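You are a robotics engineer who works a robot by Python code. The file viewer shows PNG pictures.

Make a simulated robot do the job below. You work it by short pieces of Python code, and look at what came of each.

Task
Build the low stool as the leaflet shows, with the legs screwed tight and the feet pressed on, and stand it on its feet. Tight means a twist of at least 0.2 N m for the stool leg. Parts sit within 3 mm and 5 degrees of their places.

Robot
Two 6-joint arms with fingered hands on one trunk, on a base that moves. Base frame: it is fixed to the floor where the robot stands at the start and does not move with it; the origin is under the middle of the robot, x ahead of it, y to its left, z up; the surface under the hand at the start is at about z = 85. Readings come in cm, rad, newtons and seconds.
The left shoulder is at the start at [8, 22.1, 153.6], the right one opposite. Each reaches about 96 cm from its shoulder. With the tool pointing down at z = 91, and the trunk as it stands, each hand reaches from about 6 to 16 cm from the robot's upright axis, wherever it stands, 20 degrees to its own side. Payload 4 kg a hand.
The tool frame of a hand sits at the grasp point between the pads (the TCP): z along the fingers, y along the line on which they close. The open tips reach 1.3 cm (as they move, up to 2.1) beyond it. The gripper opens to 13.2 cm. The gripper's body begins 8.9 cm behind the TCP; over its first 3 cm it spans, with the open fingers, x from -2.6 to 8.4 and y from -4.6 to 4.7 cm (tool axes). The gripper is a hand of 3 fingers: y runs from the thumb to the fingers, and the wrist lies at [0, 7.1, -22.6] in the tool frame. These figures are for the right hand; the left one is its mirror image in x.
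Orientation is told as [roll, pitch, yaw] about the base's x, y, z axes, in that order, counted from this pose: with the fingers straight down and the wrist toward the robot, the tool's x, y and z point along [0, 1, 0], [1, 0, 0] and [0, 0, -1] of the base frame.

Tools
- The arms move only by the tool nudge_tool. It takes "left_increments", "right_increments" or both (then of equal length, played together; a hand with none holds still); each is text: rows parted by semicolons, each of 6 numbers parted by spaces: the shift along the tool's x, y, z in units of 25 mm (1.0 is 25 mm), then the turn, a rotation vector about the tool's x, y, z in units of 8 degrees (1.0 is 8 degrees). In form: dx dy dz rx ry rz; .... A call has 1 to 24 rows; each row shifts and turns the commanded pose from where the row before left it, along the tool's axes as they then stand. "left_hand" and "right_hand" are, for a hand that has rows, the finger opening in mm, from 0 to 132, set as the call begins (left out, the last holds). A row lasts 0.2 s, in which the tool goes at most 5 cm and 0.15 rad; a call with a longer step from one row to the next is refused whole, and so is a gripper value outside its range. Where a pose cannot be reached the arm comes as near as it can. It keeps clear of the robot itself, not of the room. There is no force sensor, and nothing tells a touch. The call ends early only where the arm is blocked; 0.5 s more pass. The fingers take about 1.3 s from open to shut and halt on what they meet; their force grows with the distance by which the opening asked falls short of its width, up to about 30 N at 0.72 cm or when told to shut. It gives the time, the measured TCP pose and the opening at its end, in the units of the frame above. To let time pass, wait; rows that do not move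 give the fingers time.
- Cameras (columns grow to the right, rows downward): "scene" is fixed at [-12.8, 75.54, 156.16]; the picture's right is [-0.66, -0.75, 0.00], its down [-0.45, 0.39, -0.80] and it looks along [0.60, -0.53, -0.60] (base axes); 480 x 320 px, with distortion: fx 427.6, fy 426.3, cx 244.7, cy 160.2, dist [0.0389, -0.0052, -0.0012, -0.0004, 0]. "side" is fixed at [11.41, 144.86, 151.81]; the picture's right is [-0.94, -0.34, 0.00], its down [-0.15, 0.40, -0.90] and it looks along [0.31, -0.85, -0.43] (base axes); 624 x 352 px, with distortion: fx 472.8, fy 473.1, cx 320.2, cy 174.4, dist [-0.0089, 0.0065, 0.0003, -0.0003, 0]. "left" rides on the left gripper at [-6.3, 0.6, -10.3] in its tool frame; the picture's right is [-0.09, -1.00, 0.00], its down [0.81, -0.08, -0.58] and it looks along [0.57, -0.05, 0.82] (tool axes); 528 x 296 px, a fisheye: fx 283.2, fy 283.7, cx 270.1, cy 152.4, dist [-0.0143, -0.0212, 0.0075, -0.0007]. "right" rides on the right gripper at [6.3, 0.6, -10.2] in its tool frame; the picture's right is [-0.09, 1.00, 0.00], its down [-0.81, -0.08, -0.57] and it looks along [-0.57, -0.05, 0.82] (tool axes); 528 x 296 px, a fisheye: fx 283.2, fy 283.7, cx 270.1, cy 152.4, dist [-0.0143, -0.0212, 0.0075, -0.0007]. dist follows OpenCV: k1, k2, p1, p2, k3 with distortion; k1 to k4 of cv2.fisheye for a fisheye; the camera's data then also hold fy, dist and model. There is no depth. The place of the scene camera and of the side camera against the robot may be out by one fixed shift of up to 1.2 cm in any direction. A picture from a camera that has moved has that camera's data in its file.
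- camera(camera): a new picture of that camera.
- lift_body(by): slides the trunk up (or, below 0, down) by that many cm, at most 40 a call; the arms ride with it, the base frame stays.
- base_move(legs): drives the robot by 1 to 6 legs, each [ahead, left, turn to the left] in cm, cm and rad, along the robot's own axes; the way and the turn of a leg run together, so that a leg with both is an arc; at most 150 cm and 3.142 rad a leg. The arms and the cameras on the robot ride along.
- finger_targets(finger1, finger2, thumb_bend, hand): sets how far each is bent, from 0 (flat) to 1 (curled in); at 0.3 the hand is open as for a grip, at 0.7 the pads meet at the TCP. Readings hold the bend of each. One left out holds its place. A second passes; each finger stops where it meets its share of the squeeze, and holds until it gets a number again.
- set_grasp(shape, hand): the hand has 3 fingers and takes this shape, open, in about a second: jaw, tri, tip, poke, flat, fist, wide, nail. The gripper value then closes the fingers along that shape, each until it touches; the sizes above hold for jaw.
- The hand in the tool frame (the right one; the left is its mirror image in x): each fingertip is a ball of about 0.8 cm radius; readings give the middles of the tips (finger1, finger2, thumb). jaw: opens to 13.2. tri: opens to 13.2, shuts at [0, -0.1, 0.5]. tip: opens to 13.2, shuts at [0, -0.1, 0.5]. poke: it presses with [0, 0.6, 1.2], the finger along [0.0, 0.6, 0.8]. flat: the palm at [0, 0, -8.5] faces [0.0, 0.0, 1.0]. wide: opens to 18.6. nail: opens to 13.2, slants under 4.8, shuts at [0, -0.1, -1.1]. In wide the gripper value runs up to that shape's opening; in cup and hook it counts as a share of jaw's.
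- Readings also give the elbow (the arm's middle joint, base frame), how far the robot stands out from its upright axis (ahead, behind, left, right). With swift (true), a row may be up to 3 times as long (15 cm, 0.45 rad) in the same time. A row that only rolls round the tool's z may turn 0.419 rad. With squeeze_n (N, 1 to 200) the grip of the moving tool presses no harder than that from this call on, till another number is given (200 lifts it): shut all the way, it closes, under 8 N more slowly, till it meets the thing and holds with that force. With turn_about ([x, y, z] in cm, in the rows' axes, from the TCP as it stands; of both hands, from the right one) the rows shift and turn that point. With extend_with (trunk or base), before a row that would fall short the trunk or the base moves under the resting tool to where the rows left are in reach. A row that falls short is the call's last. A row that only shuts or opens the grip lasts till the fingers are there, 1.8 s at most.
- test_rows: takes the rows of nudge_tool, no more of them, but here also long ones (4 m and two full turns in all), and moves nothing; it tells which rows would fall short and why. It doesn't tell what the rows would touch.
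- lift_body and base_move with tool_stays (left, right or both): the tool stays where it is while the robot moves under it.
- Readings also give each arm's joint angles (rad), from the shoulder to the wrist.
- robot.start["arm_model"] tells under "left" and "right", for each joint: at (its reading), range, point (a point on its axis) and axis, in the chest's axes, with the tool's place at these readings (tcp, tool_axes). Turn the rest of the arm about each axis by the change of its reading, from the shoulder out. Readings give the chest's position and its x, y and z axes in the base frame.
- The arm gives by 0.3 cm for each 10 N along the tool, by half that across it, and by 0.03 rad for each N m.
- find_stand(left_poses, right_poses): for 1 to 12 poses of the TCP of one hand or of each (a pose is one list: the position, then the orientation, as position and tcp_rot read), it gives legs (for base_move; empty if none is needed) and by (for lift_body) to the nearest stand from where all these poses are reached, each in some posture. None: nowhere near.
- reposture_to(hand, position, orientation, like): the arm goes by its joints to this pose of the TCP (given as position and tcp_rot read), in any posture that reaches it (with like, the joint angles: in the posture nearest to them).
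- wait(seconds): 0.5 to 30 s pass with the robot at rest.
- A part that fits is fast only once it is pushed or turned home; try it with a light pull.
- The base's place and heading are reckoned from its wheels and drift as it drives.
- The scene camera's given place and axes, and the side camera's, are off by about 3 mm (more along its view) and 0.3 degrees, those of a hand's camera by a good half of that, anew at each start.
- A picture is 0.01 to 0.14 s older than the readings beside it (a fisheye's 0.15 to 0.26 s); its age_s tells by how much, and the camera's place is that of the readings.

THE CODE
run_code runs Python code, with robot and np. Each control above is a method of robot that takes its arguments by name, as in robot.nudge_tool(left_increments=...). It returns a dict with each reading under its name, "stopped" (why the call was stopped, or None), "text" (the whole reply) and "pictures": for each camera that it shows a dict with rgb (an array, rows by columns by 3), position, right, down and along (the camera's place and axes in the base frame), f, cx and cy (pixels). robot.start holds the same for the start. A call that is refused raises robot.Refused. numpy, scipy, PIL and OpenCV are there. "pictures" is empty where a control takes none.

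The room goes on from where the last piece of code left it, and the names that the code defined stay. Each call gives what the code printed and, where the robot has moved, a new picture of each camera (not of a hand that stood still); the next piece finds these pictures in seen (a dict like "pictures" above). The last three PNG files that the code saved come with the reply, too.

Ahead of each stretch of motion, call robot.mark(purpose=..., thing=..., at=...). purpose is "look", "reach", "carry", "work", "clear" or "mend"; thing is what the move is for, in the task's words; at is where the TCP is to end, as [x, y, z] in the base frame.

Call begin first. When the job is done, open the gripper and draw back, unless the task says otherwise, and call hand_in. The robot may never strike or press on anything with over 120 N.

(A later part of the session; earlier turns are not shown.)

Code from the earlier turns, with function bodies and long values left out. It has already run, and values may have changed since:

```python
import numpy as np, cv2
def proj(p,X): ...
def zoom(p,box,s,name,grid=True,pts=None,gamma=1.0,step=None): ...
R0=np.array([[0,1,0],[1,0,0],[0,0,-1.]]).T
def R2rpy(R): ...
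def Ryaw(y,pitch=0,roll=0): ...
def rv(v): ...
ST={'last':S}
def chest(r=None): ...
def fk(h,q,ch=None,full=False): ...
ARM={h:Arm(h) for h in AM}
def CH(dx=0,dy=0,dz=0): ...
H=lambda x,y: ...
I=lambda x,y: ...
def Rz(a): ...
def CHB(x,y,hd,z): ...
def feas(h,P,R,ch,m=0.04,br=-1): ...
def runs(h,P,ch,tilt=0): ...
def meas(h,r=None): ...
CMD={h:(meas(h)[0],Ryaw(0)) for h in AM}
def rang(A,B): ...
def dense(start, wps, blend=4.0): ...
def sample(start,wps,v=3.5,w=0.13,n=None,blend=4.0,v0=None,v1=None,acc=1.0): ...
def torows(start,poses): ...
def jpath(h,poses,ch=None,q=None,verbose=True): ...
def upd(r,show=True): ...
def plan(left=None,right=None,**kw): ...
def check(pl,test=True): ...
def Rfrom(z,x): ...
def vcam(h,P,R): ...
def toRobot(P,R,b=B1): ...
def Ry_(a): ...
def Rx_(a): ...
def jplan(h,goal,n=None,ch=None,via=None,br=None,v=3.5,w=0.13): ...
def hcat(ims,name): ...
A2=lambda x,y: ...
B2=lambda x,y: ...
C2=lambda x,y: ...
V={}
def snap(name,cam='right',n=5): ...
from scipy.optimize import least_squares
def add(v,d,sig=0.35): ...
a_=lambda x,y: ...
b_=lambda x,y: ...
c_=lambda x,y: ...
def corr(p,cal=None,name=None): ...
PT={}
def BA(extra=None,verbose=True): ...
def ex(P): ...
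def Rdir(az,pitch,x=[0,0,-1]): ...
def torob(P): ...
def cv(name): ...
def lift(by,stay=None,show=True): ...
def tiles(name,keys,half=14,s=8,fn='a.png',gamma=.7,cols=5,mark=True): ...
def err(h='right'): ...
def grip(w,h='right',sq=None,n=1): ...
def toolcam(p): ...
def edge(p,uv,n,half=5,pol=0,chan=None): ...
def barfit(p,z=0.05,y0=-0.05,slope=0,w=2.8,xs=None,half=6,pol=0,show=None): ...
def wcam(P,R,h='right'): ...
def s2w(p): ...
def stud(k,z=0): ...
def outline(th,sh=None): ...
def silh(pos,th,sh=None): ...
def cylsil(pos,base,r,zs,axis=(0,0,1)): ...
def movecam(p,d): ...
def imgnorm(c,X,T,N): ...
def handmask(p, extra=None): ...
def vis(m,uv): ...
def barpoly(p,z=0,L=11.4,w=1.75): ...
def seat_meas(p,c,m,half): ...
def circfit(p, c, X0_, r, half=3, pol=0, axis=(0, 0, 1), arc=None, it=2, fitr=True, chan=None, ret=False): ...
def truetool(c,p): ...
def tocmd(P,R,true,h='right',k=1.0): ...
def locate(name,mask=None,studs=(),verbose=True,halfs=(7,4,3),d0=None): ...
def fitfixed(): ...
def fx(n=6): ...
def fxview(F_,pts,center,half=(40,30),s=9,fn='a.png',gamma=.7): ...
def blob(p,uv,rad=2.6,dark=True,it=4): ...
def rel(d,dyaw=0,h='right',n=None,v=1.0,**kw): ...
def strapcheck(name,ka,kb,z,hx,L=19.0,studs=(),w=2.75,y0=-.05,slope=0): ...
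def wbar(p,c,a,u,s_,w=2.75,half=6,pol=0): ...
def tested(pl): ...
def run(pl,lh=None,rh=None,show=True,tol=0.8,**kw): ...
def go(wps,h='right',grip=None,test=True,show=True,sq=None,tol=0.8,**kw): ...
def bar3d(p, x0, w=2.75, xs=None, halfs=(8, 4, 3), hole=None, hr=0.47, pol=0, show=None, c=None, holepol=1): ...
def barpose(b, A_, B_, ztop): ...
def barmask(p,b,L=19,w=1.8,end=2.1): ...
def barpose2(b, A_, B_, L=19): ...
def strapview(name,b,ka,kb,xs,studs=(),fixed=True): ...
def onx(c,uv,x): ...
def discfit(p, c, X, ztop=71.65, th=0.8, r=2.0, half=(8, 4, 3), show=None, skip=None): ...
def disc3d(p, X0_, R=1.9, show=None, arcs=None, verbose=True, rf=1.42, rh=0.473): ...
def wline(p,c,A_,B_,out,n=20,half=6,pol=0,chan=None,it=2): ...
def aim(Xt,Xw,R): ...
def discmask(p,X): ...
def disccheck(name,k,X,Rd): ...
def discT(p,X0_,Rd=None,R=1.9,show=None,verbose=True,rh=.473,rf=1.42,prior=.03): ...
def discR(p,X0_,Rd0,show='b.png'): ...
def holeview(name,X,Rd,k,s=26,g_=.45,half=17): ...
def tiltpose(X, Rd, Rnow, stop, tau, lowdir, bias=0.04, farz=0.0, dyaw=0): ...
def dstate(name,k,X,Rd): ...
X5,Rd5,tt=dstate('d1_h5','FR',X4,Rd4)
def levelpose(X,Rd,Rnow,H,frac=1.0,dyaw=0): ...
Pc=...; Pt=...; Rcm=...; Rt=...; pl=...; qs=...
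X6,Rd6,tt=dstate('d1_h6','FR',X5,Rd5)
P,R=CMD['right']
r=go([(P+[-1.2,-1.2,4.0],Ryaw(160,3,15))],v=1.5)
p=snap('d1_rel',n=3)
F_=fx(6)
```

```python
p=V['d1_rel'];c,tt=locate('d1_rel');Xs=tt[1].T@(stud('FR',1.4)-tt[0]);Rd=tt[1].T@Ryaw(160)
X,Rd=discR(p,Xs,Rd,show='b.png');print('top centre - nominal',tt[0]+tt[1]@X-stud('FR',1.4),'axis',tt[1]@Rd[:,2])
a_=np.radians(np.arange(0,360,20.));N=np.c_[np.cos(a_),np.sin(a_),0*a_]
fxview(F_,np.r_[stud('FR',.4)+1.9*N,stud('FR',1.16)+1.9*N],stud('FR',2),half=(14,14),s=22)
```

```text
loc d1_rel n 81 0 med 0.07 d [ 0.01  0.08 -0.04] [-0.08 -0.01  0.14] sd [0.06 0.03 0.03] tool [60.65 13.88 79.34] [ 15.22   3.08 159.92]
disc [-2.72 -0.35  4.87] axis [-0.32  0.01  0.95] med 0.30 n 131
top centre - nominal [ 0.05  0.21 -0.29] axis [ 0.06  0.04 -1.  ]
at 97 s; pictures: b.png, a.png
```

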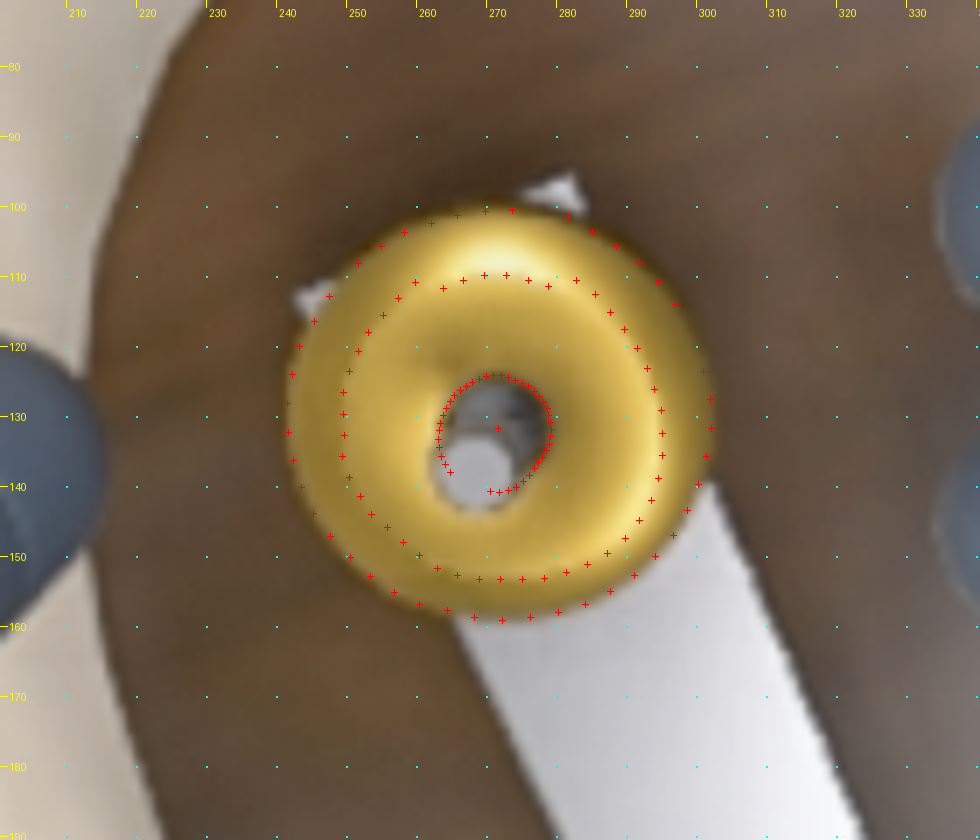

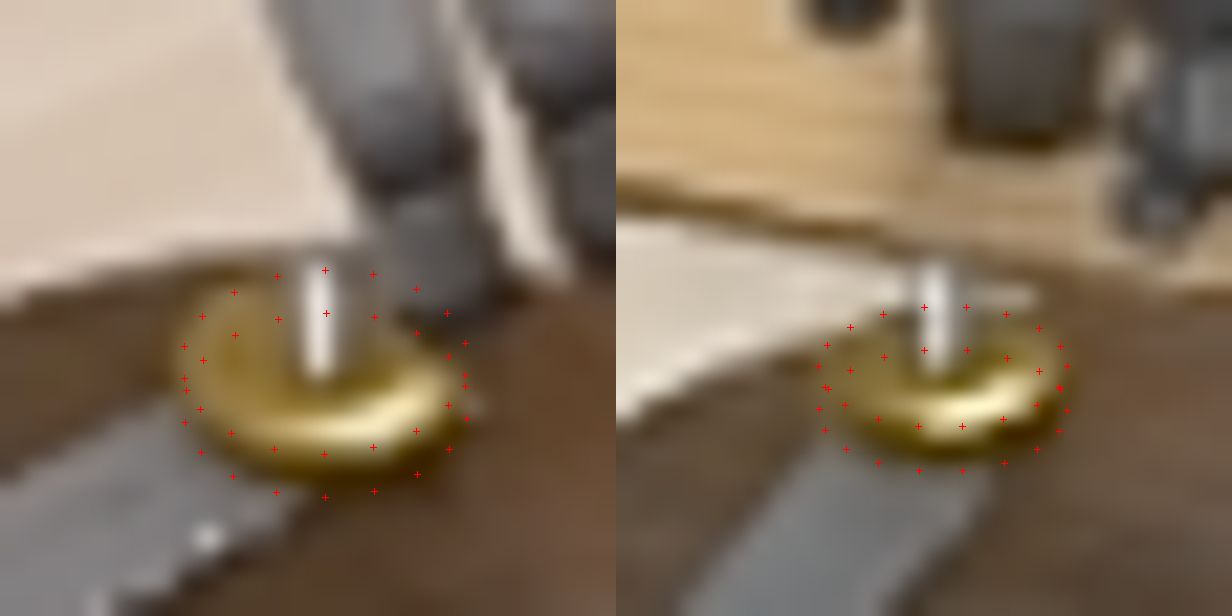

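```python
MID=np.array([-0.6,-0.1,0.45])
def Rside(az,beta,roll=14.3):
    a=np.radians(roll);p_=np.array([-np.sin(a),np.cos(a),0.02]);p_/=np.linalg.norm(p_);b=np.radians(beta)
    u=np.sin(b)*np.array([np.cos(a),np.sin(a),0])+np.cos(b)*np.array([0,0,-1.]);u-=p_*(u@p_);u/=np.linalg.norm(u);f=np.cross(u,p_)
    fw=np.array([np.cos(np.radians(az)),np.sin(np.radians(az)),0]);up=np.array([0,0,1.])
    return np.c_[fw,np.cross(fw,up),up]@np.c_[f,p_,u].T
Rs=Rside(-76,67);print(np.linalg.det(Rs),Rs)
D4=np.r_[PT['disc4'][:2],70.67+.8]
pl=plan(right=[((58,-4,82),Ryaw(185,0,-25),6),(aim(MID,D4+[0,0,3.5],Rs),Rs)]);check(pl)
for P,R in pl['right'][::2]: print(P,P+R@[0,7.1,-22.6],P+R@[0,-3,.4],P+R@[-1.2,3,.4])
for k,az in [('NR',0),('NR',-20),('NL',0),('NL',20),('FL',0),('FL',20)]:
    R_=Rside(az,67);so=[q for q in ARM['right'].sols(aim(MID,stud(k,4),R_),R_,chest()) if q[5]<0];print(k,az,so)
```

```text
1.0 [[ 0.33 -0.92  0.2 ]
 [-0.31 -0.31 -0.9 ]
 [ 0.89  0.23 -0.39]]
right n 21 min margin -0.10 maxstep 0.21 bad [11, 12, 13, 14, 15, 16, 17, 18, 19, 20] qend [-0.12 -0.34  0.    1.76 -1.13 -1.19 -3.08]
right hand would fall short: row 13, 15 (row 13: joint 6 at its end (1 is at the shoulder); short by 1.0 cm and 0.07 rad; another posture of the arm reaches the last pose; with extend_with the robot looks for a place from which the rows are in reach)
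right fingertips at the last pose, as now bent (base frame): [[51.2, -26.5, 77.3], [50.4, -25.8, 75.2], [57.3, -23.9, 74.6]]
[60.4  12.47 79.81] [ 54.36  19.5  101.6 ] [63.24 11.44 79.53] [57.92 14.43 79.05]
[59.73  7.89 80.42] [ 52.93  10.15 102.99] [62.67  7.25 80.02] [57.05  9.68 79.97]
[58.96  2.6  81.12] [ 51.95  -0.8  103.49] [61.95  2.43 80.68] [56.07  4.08 80.99]
[58.08 -3.27 81.67] [ 51.63 -11.37 102.98] [61.06 -2.94 81.28] [55.   -2.21 81.72]
[57.27 -7.74 80.87] [ 50.96 -12.08 103.28] [60.23 -7.23 80.44] [54.12 -6.97 80.67]
[ 56.67 -10.87  79.92] [ 49.96 -10.12 102.63] [ 59.6  -10.29  79.43] [ 53.48 -10.35  79.5 ]
[ 56.06 -13.99  78.97] [ 48.69  -8.27 100.75] [ 58.97 -13.38  78.4 ] [ 52.87 -13.77  78.4 ]
[ 55.46 -17.11  78.03] [47.18 -6.83 97.69] [ 58.34 -16.49  77.37] [ 52.27 -17.23  77.37]
[ 54.85 -20.24  77.08] [45.48 -6.08 93.6 ] [ 57.72 -19.62  76.34] [ 51.7  -20.69  76.42]
[ 54.27 -23.21  76.18] [43.76 -6.23 88.91] [ 57.13 -22.62  75.36] [ 51.16 -23.98  75.59]
[ 53.97 -24.78  75.7 ] [42.84 -6.7  86.2 ] [ 56.81 -24.21  74.84] [ 50.89 -25.7   75.18]
NR 0 [array([-0.96, -0.21,  0.  ,  1.71, -0.98, -0.8 ,  2.84])]
NR -20 [array([-1.  , -0.02,  0.  ,  1.52, -1.09, -1.14,  3.08])]
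NL 0 [array([-0.99,  0.33,  0.  ,  1.07, -1.07, -0.78,  2.98])]
NL 20 [array([-0.9 ,  0.14,  0.  ,  1.34, -0.66, -0.48,  2.41])]
FL 0 [array([-0.7 ,  0.44,  0.  ,  0.91, -1.  , -0.5 ,  2.81])]
FL 20 [array([-0.58,  0.27,  0.  ,  1.15, -0.02, -0.32,  1.67])]
at 97 s; pictures: scene, side
```

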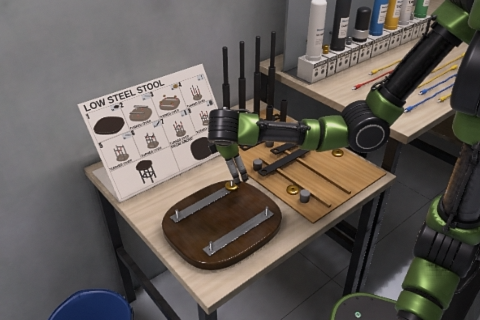

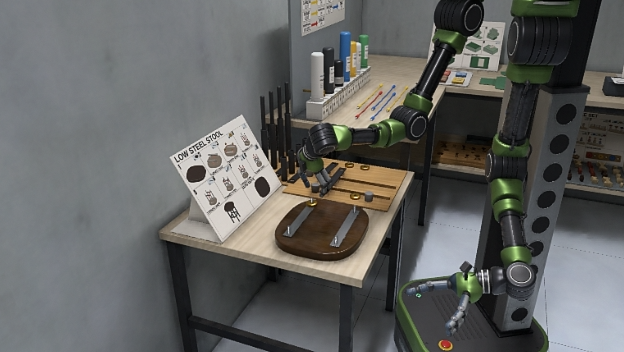

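```python
def chz(z): 
    cp,cR=chest(); return np.r_[cp[:2],z],cR
def okq(P,R,z,br=-1,h='right'):
    for q in ARM[h].sols(np.array(P,float),R,chz(z)):
        if q[5]*br>0 and ARM[h].margin(q)>.06 and q[3]>.42:
            e=fk(h,q,chz(z),True)[2][3];cp,cR=chz(z);er=cR.T@(e-cp)
            if er[0]<2 and abs(er[1])<18.8+min(0,-0.35*(er[0]+8)): return None
            return q
    return None
print(' '*22+''.join('%-6d'%a for a in range(-150,60,30)))
for nm,Pw in [('d4',D4),('d3',np.r_[PT['disc3'][:2],71.47]),('d2',np.r_[PT['disc2'][:2],71.47]),('NR',stud('NR',4)),('NL',stud('NL',4)),('FL',stud('FL',4))]:
    for z in (131.7,138,144,150):
        s=''
        for br in (-1,1):
            for az in range(-150,60,5):
                R_=Rside(az,66);q=okq(aim(MID,Pw,R_),R_,z,br);s+='.' if q is None else ('-' if q[6]<0 else '+')
            s+=' | '
        print('%-6s %-14s'%(nm,z),s)
```

```text
-150  -120  -90   -60   -30   0     30    
d4     131.7          -------------.................-------..... | +++++++++++++++++++++--........++++++..... | 
d4     138            .----------------------......----------... | .++++++++++++++++++++++......++++++++++... | 
d4     144            .......-----------------....-------------- | .......+++++++++++++++++....++++++++++++++ | 
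d4     150            ...............--------..------------..... | ...............++++++++++++++++++++++..... | 
d3     131.7          .-----------........+++........-------.... | .++++++++++++++++------...........++++.... | 
d3     138            ......------------............-----------. | ......++++++++++++++++++......+++++++++++. | 
d3     144            ...........------------.-----------------. | ...........++++++++++++++++++++++++++++++. | 
d3     150            ..................-----.----------........ | ..................++++++++++++++++........ | 
d2     131.7          .......--------------.........+++++++....- | .......++++++++++++++++++++-----.--....... | 
d2     138            .............-----------------.----------- | .............++++++++++++++++++++.....++++ | 
d2     144            ..................--------------.--------- | ..................++++++++++++++++++++++++ | 
d2     150            .........................-------.--------- | .........................+++++++++++++++++ | 
NR     131.7          ..............-------........+++++++++++++ | ..............+++++++++++----------..----- | 
NR     138            ..................-------.......++++++++++ | ..................+++++++++++------.----.. | 
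NR     144            ......................--------.....++++--- | ......................++++++++++++---..... | 
NR     150            ...........................--------.------ | ...........................+++++++++++++++ | 
NL     131.7          ..........................-....+++++++++++ | ..........................+++-------..---- | 
NL     138            .............................-...+++++++++ | .............................+++----..---- | 
NL     144            .................................--------- | .................................+++++.... | 
NL     150            .......................................... | .......................................... | 
FL     131.7          ..............................++++++++++++ | ...........................+-----...------ | 
FL     138            .................................+++++++++ | ...............................+--.----... | 
FL     144            .......................................... | .......................................... | 
FL     150            .......................................... | .......................................... |
at 97 s; pictures: none, as the robot has not moved
```

```python
print(' '*22+''.join('%-6d'%a for a in range(-150,60,30)))
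for nm in ['NR','NL','FL']:
  for be in (52,40):
    for z in (126,131.7,138):
        s=''
        for az in range(-150,60,5):
            R_=Rside(az,be);q=okq(aim(MID,stud(nm,4),R_),R_,z,-1);s+='.' if q is None else ('-' if q[6]<0 else '+')
        print('%-3s %-3d %-13s'%(nm,be,z),s)
for az in (-85,-88,-92,-96):
    R_=Rside(az,67);print(az,[okq(aim(MID,D4+[0,0,dz],R_),R_,131.7) for dz in (0,3,7)])
```

```text
-150  -120  -90   -60   -30   0     30    
NR  52  126           ............------.......+++++++++++++++++
NR  52  131.7         .....---------------.......+++++++++++++++
NR  52  138           ............-----------.....++++++++++++++
NR  40  126           ...........-------......++++++++++++++++++
NR  40  131.7         ........------------.....+++++++++++++++++
NR  40  138           ----------------------.....+++++++++++++++
NL  52  126           .....................--....+++++++++++++++
NL  52  131.7         .......................--...++++++++++++++
NL  52  138           ..........................-...++++++++++++
NL  40  126           ..................----....++++++++++++++++
NL  40  131.7         ....................---....+++++++++++++++
NL  40  138           .......................--...++++++++++++++
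FL  52  126           ..........................++++++++++++++++
FL  52  131.7         ...........................+++++++++++++++
FL  52  138           .............................+++++++++++++
FL  40  126           .........................+++++++++++++++++
FL  40  131.7         ..........................++++++++++++++++
FL  40  138           ...........................+++++++++++++++
-85 [array([-0.1 , -0.23,  0.  ,  1.56, -1.15, -1.28, -2.94]), None, None]
-88 [array([-0.09, -0.2 ,  0.  ,  1.54, -1.14, -1.32, -2.93]), None, None]
-92 [array([-0.07, -0.17,  0.  ,  1.51, -1.13, -1.37, -2.91]), None, None]
-96 [array([-0.06, -0.13,  0.  ,  1.47, -1.12, -1.42, -2.88]), None, None]
at 97 s; pictures: none, as the robot has not moved
```

```python
robot.mark(purpose='reach',thing='second brass disc',at=[float(x) for x in aim(MID,D4,Rs)])
r=lift(6.3,show=False)
Rs=Rside(-76,67)
pl=plan(right=[((57,-8,84),Rside(-85,38,8),8),(aim(MID,D4+[0,0,3.2],Rs),Rs)]);qs=jpath('right',pl['right'])
low=min(min((P+R@np.array(t))[2]-rad for t,rad in [([0,7.1,-22.6],7),([0,-3,.4],1.2),([-1.2,3,.4],1.2),([0,-5.3,-4.3],1.3),([-2.6,-4.6,-9],0)]) for P,R in pl['right']);print(low)
if not qs[3] and tested(pl):
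    r=run(pl,rh=42);print(r['right_fingertips'])
    p=snap('d4_pre',n=4);c=cv('d4_pre');X,rr=discfit(p,c,PT['disc4'],ztop=71.67,th=1.0,r=1.9,show='a.png');tt=truetool(c,p);print('MID world',tt[0]+tt[1]@MID,CMD['right'][0]+CMD['right'][1]@MID)
```

```text
right n 14 min margin 0.08 maxstep 0.12 bad [] qend [-0.12 -0.29  0.    1.52 -1.2  -1.12 -2.89]
73.34225095880075
right [ 53.83 -24.89  75.46] [  66.12  -13.41 -161.69] err [-0.14 -0.11  0.06] [ 0.23 -0.11 -0.37] w 4.21 chestz 137.77 t 101.3
[[1.24, 2.94, 0.52], [-1.23, 2.89, 0.49], [-0.01, -2.93, 0.36]]
disc [ 54.07 -25.03  71.67] r 1.840 med 0.13 n 45
MID world [ 53.78 -24.99  74.64] [ 53.95 -24.97  74.67]
at 101 s; pictures: scene, right, left, side, a.png
```

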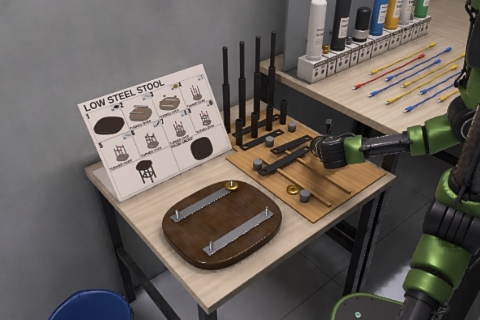

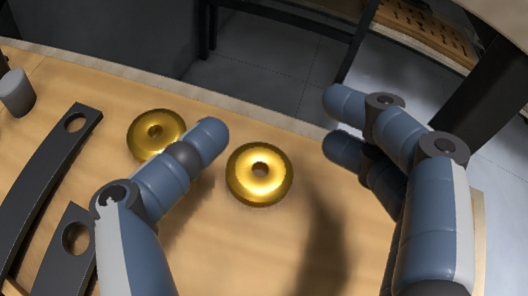

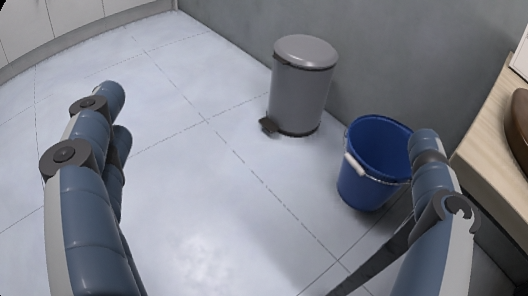

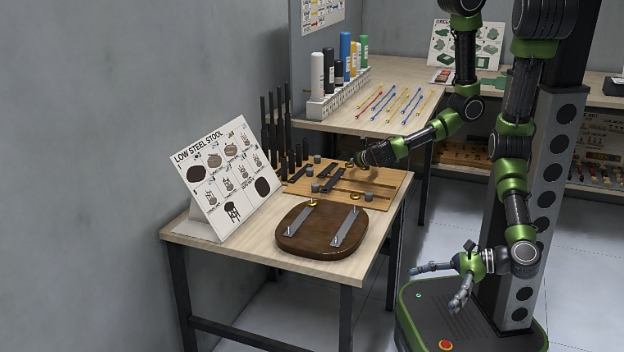

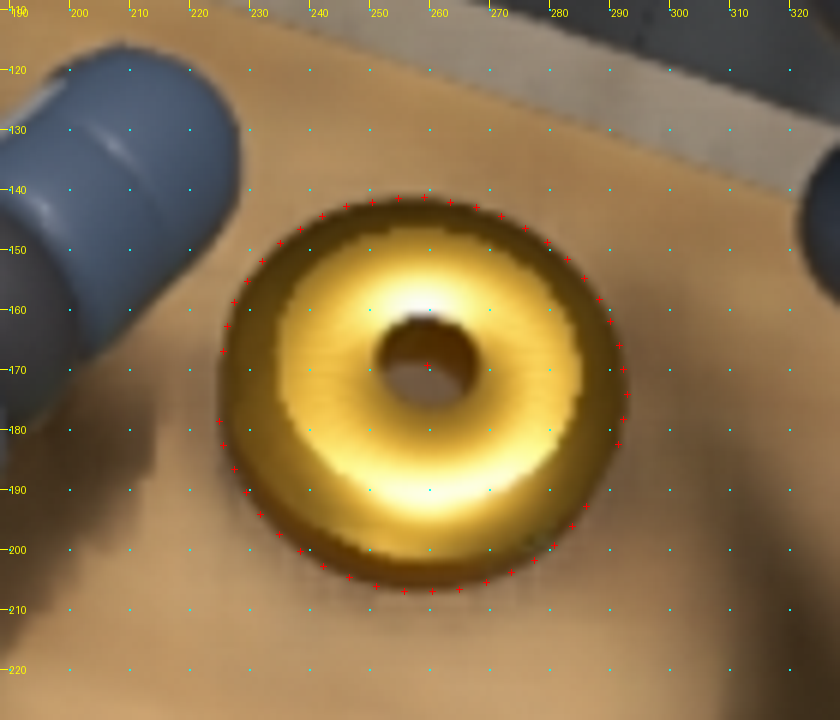

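```python
def discL(p,X0_,Rtool=None,show=None,hide=True,tips=None):
    # level disc lying on the tray; top centre in the tool frame
    Rt=p['tcp'][1] if Rtool is None else Rtool;F_=Rt.T@R0;c=toolcam(p);X=np.array(X0_,float);a_=np.radians(np.arange(0,360,6.));N=np.c_[np.cos(a_),np.sin(a_),0*a_];T=np.cross([0,0,1],N)
    tips=tips or ST['last']['right_fingertips']
    for h in (7,4,2.5):
        near=N@(F_.T@(c['position']-X))>1.9;dz=np.where(near,1.0,.24)[:,None]*[0,0,1]
        M=np.r_[1.9*N+dz,.473*N[::2]]@F_.T;TT=np.r_[T,T[::2]]@F_.T;NN=np.r_[N,N[::2]]@F_.T
        a,n=imgnorm(c,X+M,TT,NN);e=[edge(p,a[i],n[i],h,1,chan=[0,0,1.] if i<len(N) else [.3,.9,0]) for i in range(len(a))];uv=np.array([x[0] for x in e]);gs=np.array([x[1] for x in e]);k=gs>3
        for tp in tips:k&=np.linalg.norm(a-proj(c,np.array(tp,float)),axis=1)>23
        s=least_squares(lambda x:(((proj(c,x+M)-uv)*n).sum(1)/.3)[k],X,loss='cauchy');X=s.x
    print('disc in tool',X,'med %.2f n %d'%(np.median(np.abs(s.fun))*.3,k.sum()))
    if show:
        u=proj(c,X).astype(int);zoom(p,(u[0]-100,u[1]-70,u[0]+100,u[1]+70),6,show,pts=np.r_[uv[k],[proj(c,X)]])
    return X
for v in ['d1_pre','d1_at']:
    pp=V[v];t_=truetool(cv(v),pp);X_=discL(pp,t_[1].T@(np.array([71.7,0,71.68])-t_[0]));print(v,t_[0]+t_[1]@X_)
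X=discL(p,tt[1].T@(X-tt[0]));print('world',tt[0]+tt[1]@X)
d=tt[1]@(X-MID)+[0,0,-.2];print('MID to wall-top centre',d)
r=rel(d+[0,0,.25],v=1.0)
def sidestate(name,X,show='a.png'):
    p=snap(name,n=3);X=discL(p,X,show=show);R=p['tcp'][1];tips=np.array(ST['last']['right_fingertips']);rel_=(tips-X)@R.T+[0,0,1.0]
    ax=(tips[1]-tips[2])@R.T;ax[2]=0;ax/=np.linalg.norm(ax);f=np.cross([0,0,1],ax);mid=(rel_[1]+rel_[2])/2
    print('ball heights over tray: finger %.2f thumb %.2f; pinch line ahead of centre %.2f; mid to the right %.2f'%(rel_[1][2],rel_[2][2],mid@f,mid@ax),'dist',np.hypot(*rel_[1][:2]).round(2),np.hypot(*rel_[2][:2]).round(2));return X,mid,f,ax
X,mid,f,ax=sidestate('d4_at',MID+Rs.T@[0,0,-.05])
```

```text
disc in tool [-0.17  0.14  4.59] med 0.18 n 90
d1_pre [71.73  0.04 71.65]
disc in tool [-0.04  0.09 -0.98] med 0.14 n 78
d1_at [71.83  0.02 71.67]
disc in tool [-3.2  -1.05  1.88] med 0.11 n 90
world [ 54.08 -25.16  71.55]
MID to wall-top centre [ 0.3  -0.17 -3.29]
right [ 54.18 -24.92  72.47] [  66.41  -13.41 -161.8 ] err [-0.09  0.03  0.11] [-0.03 -0.2  -0.42] w 4.17 chestz 137.79 t 102.5
disc in tool [-0.87 -0.    0.58] med 0.15 n 88
ball heights over tray: finger 1.38 thumb 1.22; pinch line ahead of centre -0.04; mid to the right -0.07 dist 2.89 3.03
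at 102 s; pictures: scene, right, side, a.png
```

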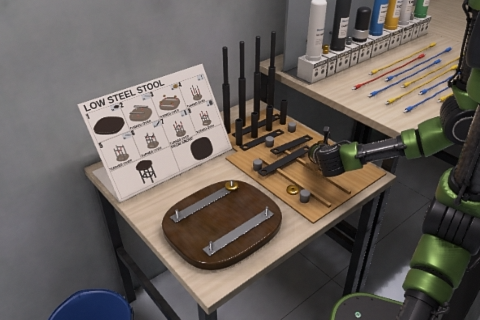

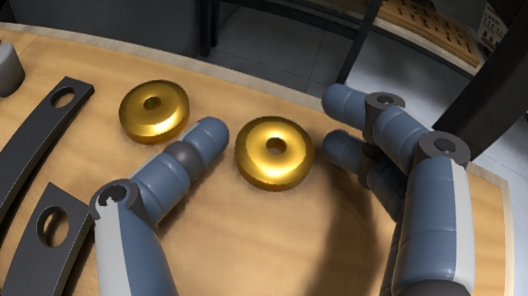

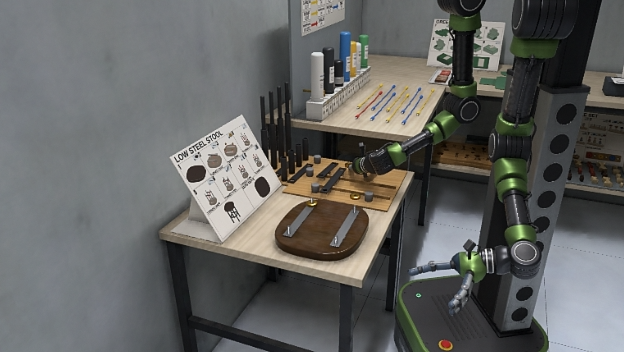

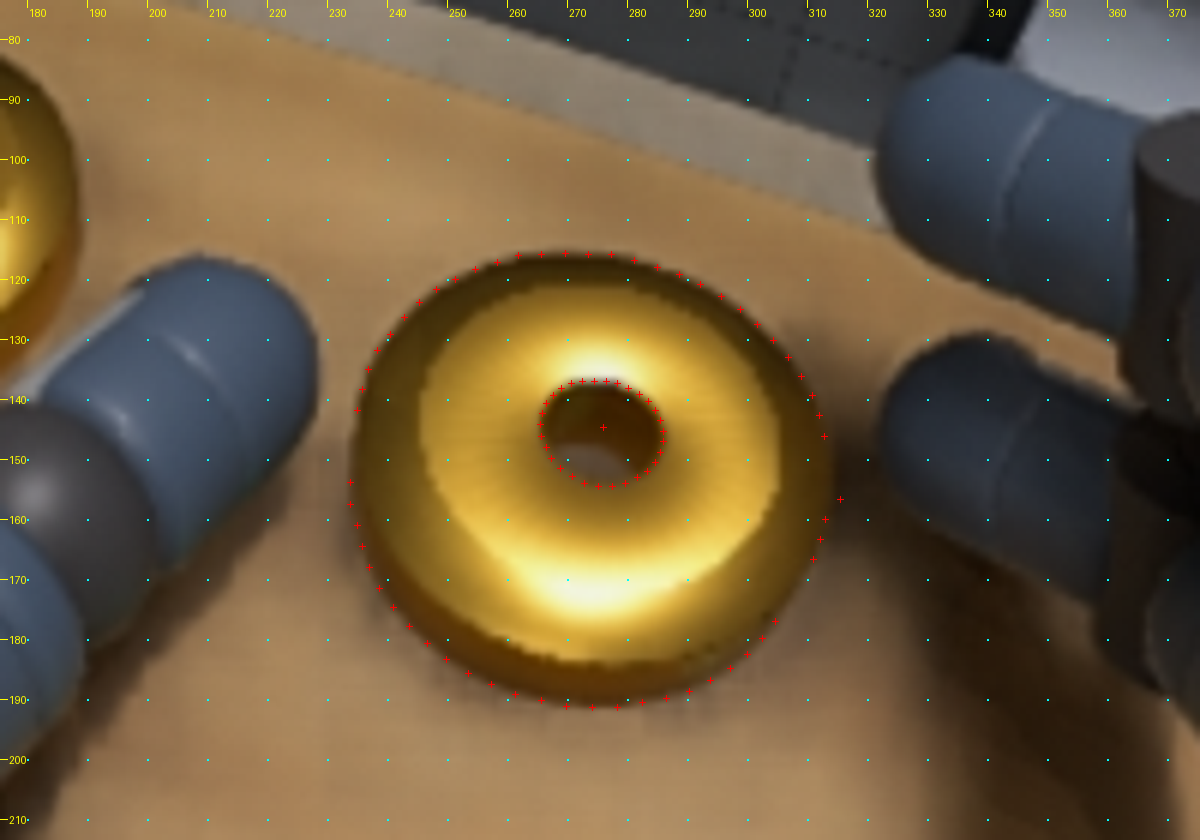

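```python
r=rel(-.5*mid*[1,1,0]+[0,0,-.62],v=.3);print(r['right_fingertips'])
X,mid,f,ax=sidestate('d4_at2',X+Rs.T@[0,0,.5])
```

```text
right [ 54.42 -24.8   72.57] [  67.09  -12.2  -161.92] err [0.18 0.17 0.83] [-0.29 -1.56 -0.38] w 4.0 chestz 137.85 t 103.6
clock: 103.6
left_position: [16.71, 49.83, 77.34]
left_tcp_rot: [-1.328, -0.001, 2.41]
left_width: 13.19
left_shape: jaw
left_bend: [0.3, 0.3, 0.3]
left_fingertips: [[-1.18, 7.33, 0.5], [1.27, 7.4, 0.5], [-0.02, -7.58, 0.36]]
left_joint angles: [1.272, -0.302, 0.0, 1.431, 1.36, -1.581, -0.295]
left_elbow: [3.64, 9.74, 100.72]
right_position: [54.42, -24.8, 72.57]
right_tcp_rot: [1.171, -0.213, -2.826]
right_width: 4.0
right_shape: jaw
right_bend: [0.57, 0.57, 0.58]
right_fingertips: [[1.24, 2.94, 0.52], [-1.23, 2.89, 0.49], [0.0, -2.78, 0.44]]
right_joint angles: [-0.124, -0.239, 0.0, 1.368, -1.276, -1.098, -2.759]
right_elbow: [19.7, -24.65, 100.25]
right joints allow a turn about the tool's z of: [1.571, -0.175]
trunk travel left (down, up): [-63.2, 20.8]
robot x, y, heading: [5.95, -6.68, 0.527]
stands out: [41.2, 29.0, 51.4, 42.9]
chest position: [5.94, -5.95, 137.85]
chest axes: [[0.8653, 0.5013, 0.0003], [-0.5013, 0.8653, -0.001], [-0.0007, 0.0007, 1.0]]
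Traceback (most recent call last):
  File "code77", line 2, in <module>
    r=rel(-.5*mid*[1,1,0]+[0,0,-.62],v=.3);print(r['right_fingertips'])
  File "code30", line 3, in rel
    P,R=CMD[h]; return go([(P+np.array(d,float),Rz(dyaw)@R)],h=h,v=v,v0=v,v1=min(v,.4),n=n,**kw)
                       ~~^^^^^^^^^^^^^^^^^^^^^^^^^^^^^^^^^^^^^^^^^^^^^^^^^^^^^^^^^^^^^^^^^^^^^^^
  File "code38", line 28, in go
    return run(pl,**{('rh' if h=='right' else 'lh'):grip},show=show,tol=tol,**ex_)
  File "code38", line 20, in run
    if bad: print(r['text']); raise RuntimeError('stopped or short')
                              ^^^^^^^^^^^^^^^^^^^^^^^^^^^^^^^^^^^^^^
RuntimeError: stopped or short
at 104 s; pictures: scene, side
```

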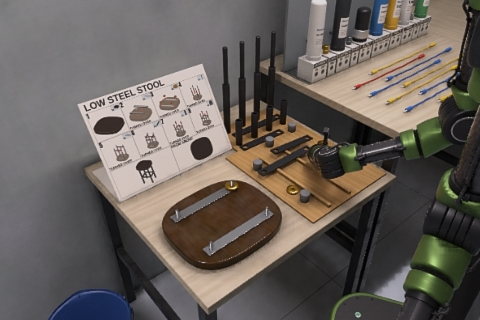

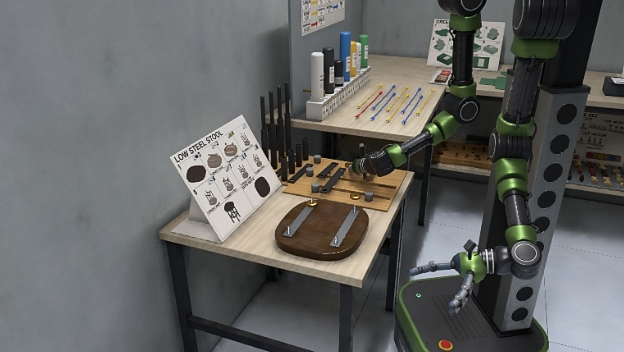

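```python
p=snap('d4_press',n=3);F_=fx(6)
r=rel([0,0,.5],v=.5,tol=1.2);print(r['right_fingertips'])
X,mid,f,ax=sidestate('d4_at3',X)
zoom(V['d4_press'],(60,60,380,296),4,'b.png',gamma=.7)
fxview(F_,None,(55,-21,73),half=(30,24),s=11,fn='c.png',gamma=.6)
```

```text
right [ 54.24 -24.9   72.49] [  66.63  -12.89 -161.8 ] err [-0.    0.07  0.25] [-0.08 -0.76 -0.37] w 4.13 chestz 137.88 t 104.3
[[1.24, 2.94, 0.52], [-1.23, 2.89, 0.49], [0.01, -3.02, 0.36]]
disc in tool [-0.77  0.06  0.57] med 0.15 n 87
ball heights over tray: finger 1.25 thumb 1.09; pinch line ahead of centre -0.08; mid to the right -0.16 dist 2.86 3.18
at 104 s; pictures: scene, side, a.png, b.png, c.png
```

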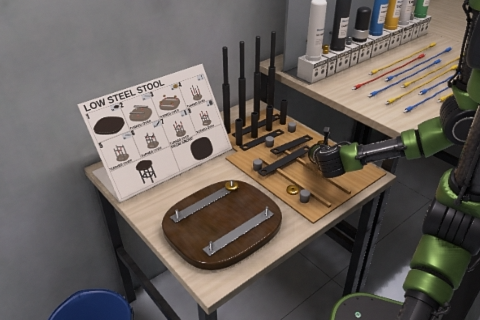

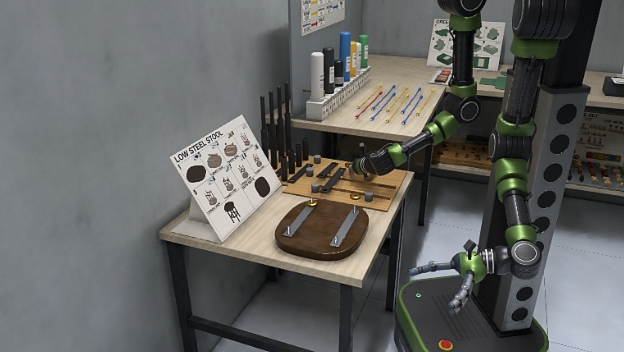

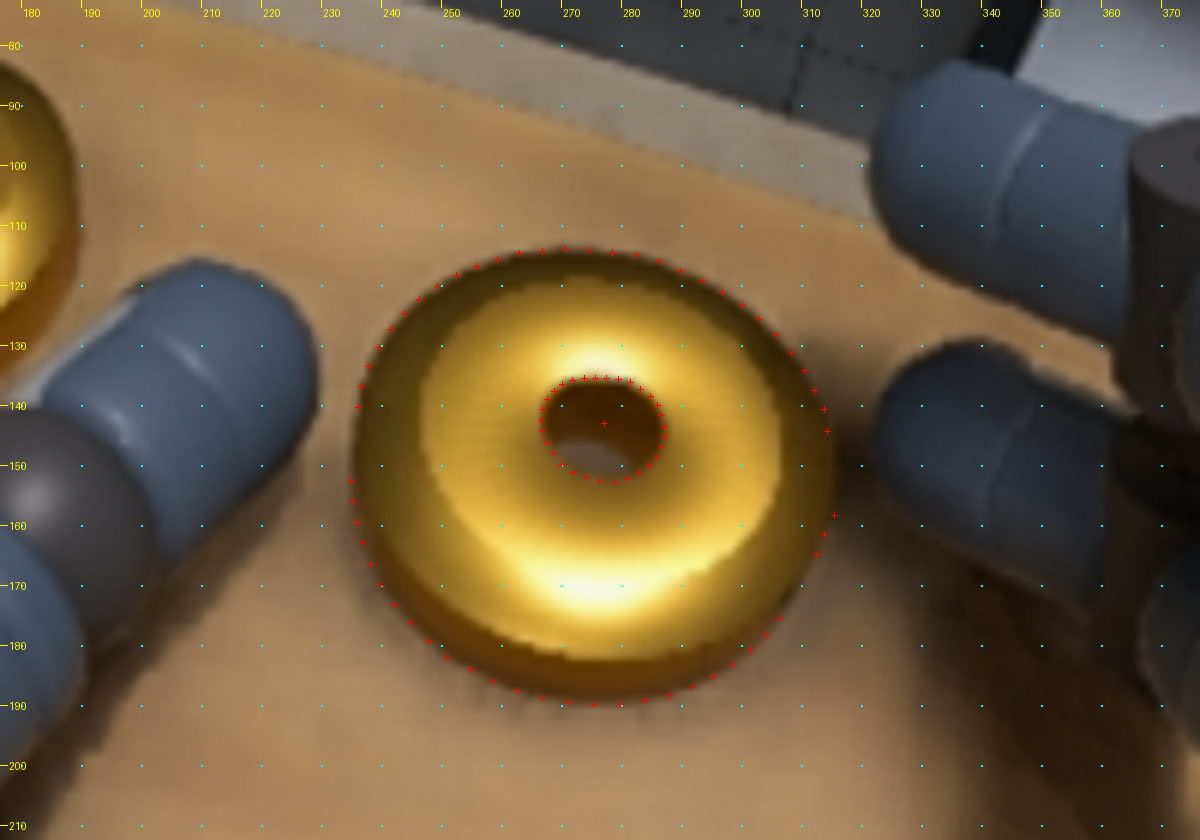

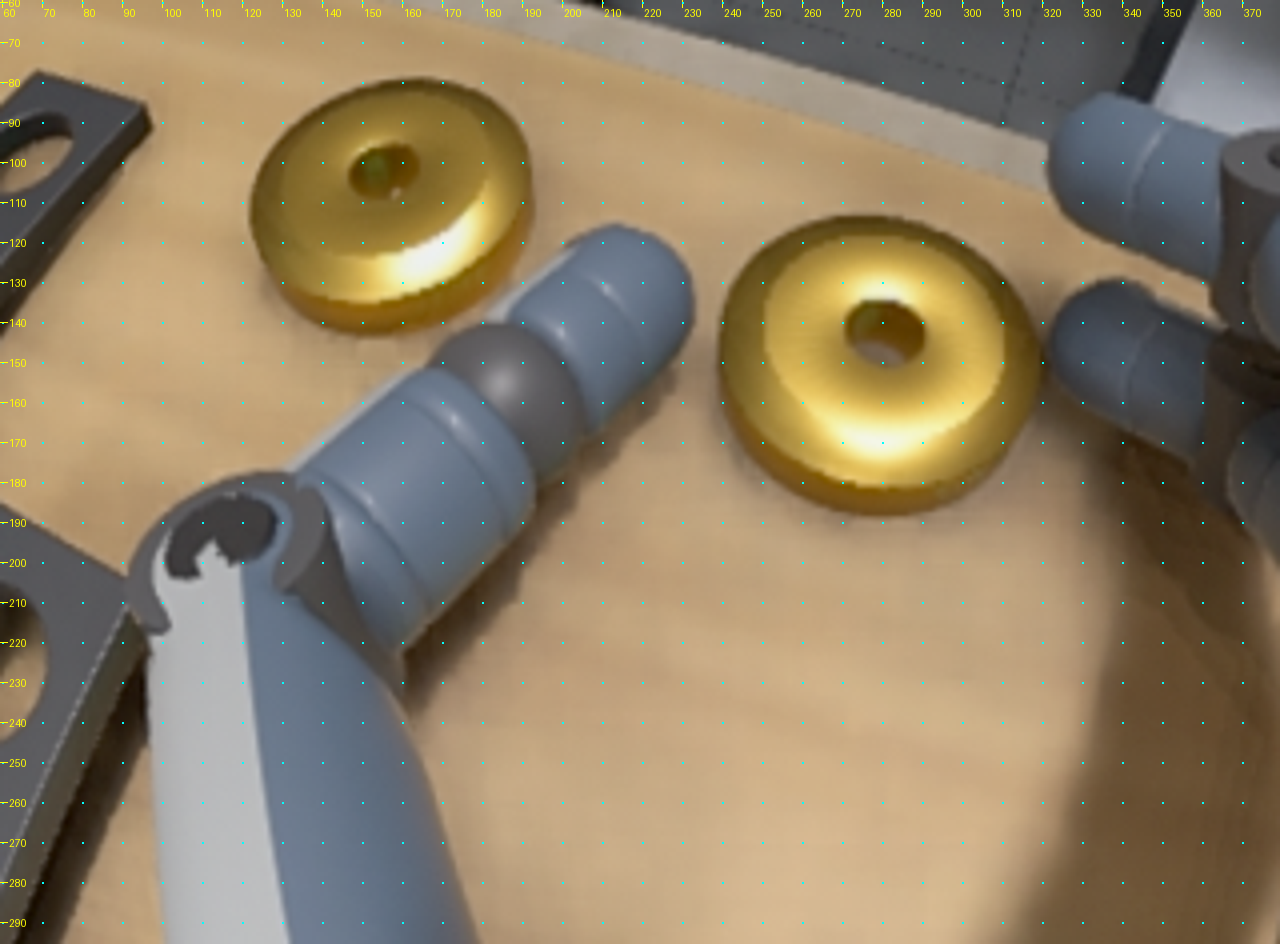

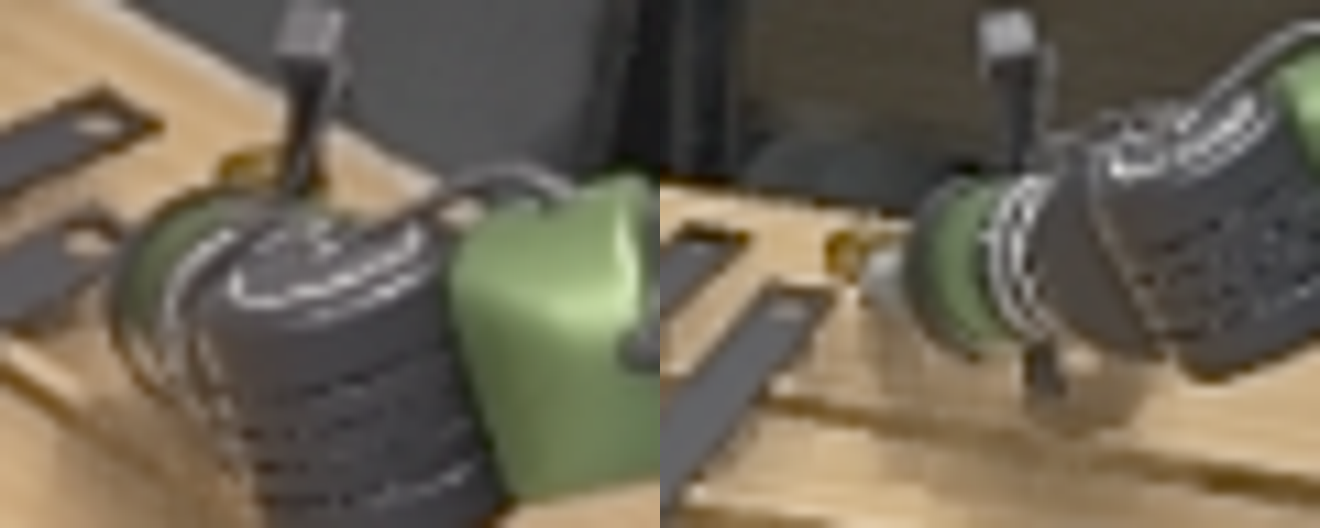

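```python
P,R=CMD['right'];M=P+R@MID;Rn=Rside(-76,60,13.5)
r=go([(aim(MID,M-.6*mid*[1,1,0]+[0,0,-.28],Rn),Rn)],v=.5,w=.04,tol=1.2);print(r['right_fingertips'])
X,mid,f,ax=sidestate('d4_at4',MID+Rn.T@[0,0,.1])
```

```text
right [ 54.2  -25.07  72.6 ] [  59.93  -11.4  -160.43] err [0.03 0.07 0.62] [-0.36 -1.01 -0.15] w 4.19 chestz 137.86 t 105.8
[[1.24, 2.94, 0.52], [-1.23, 2.89, 0.49], [0.01, -3.02, 0.36]]
disc in tool [-0.83 -0.03  0.49] med 0.15 n 86
ball heights over tray: finger 1.24 thumb 1.19; pinch line ahead of centre 0.05; mid to the right -0.08 dist 2.94 3.1
at 106 s; pictures: scene, right, side, a.png
```

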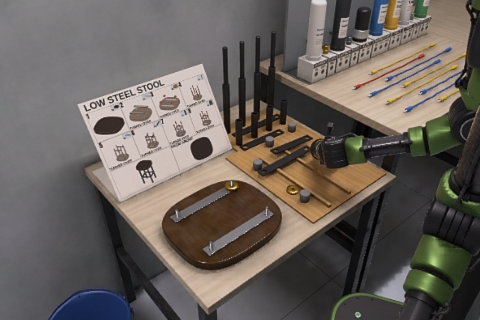

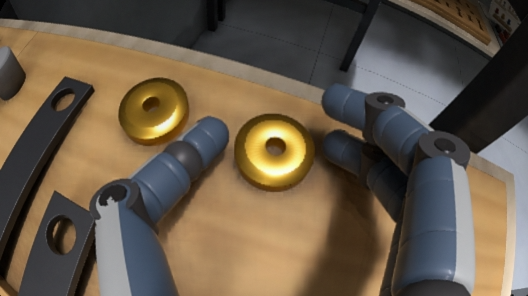

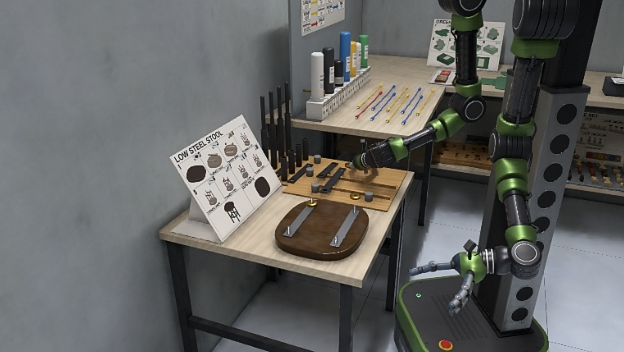

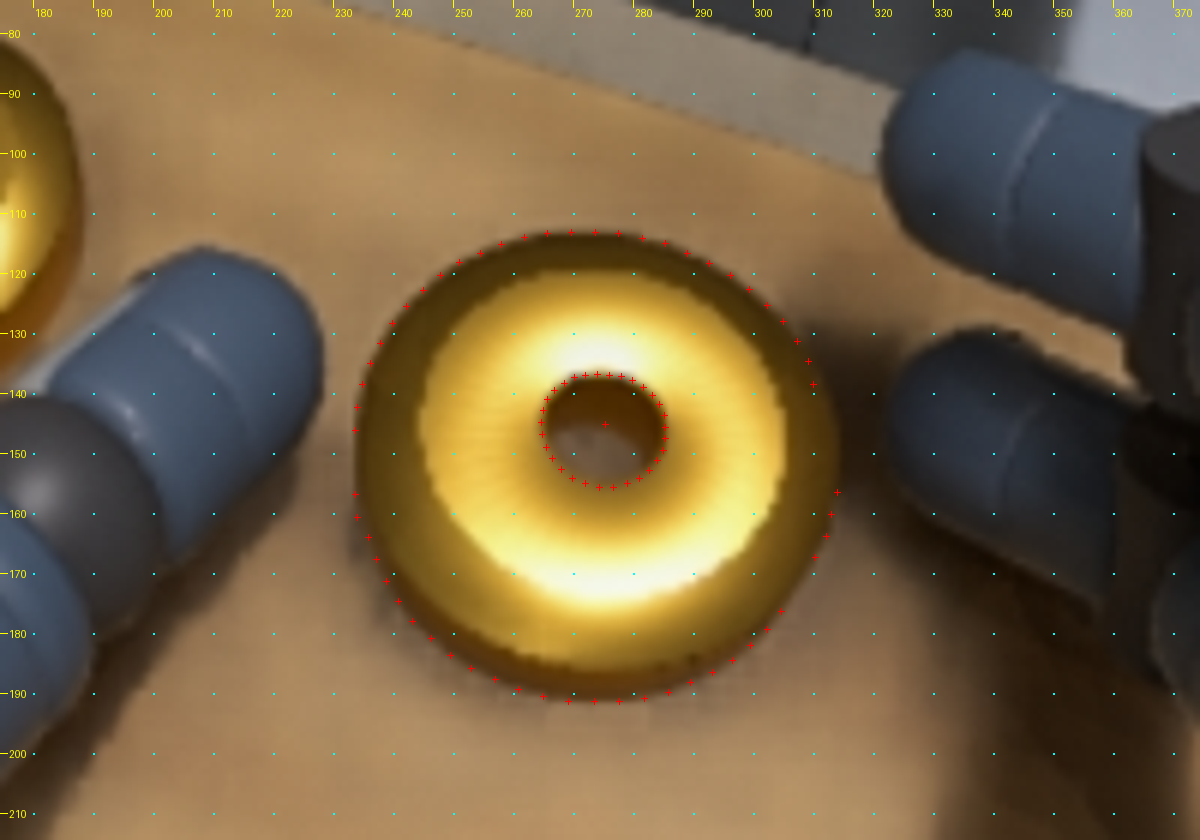

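```python
import inspect
from PIL import Image
for c in ['scene','side','right']:
    r=robot.camera(camera=c)
    p=r['pictures'][c]
    im=Image.fromarray(p['rgb']); im=im.resize((im.width*2,im.height*2),Image.LANCZOS); im.save(f'now_{c}.png')
import os; print(os.getcwd())
```

```text
/workdir/runs/start0
at 106 s; pictures: now_scene.png, now_side.png, now_right.png
```

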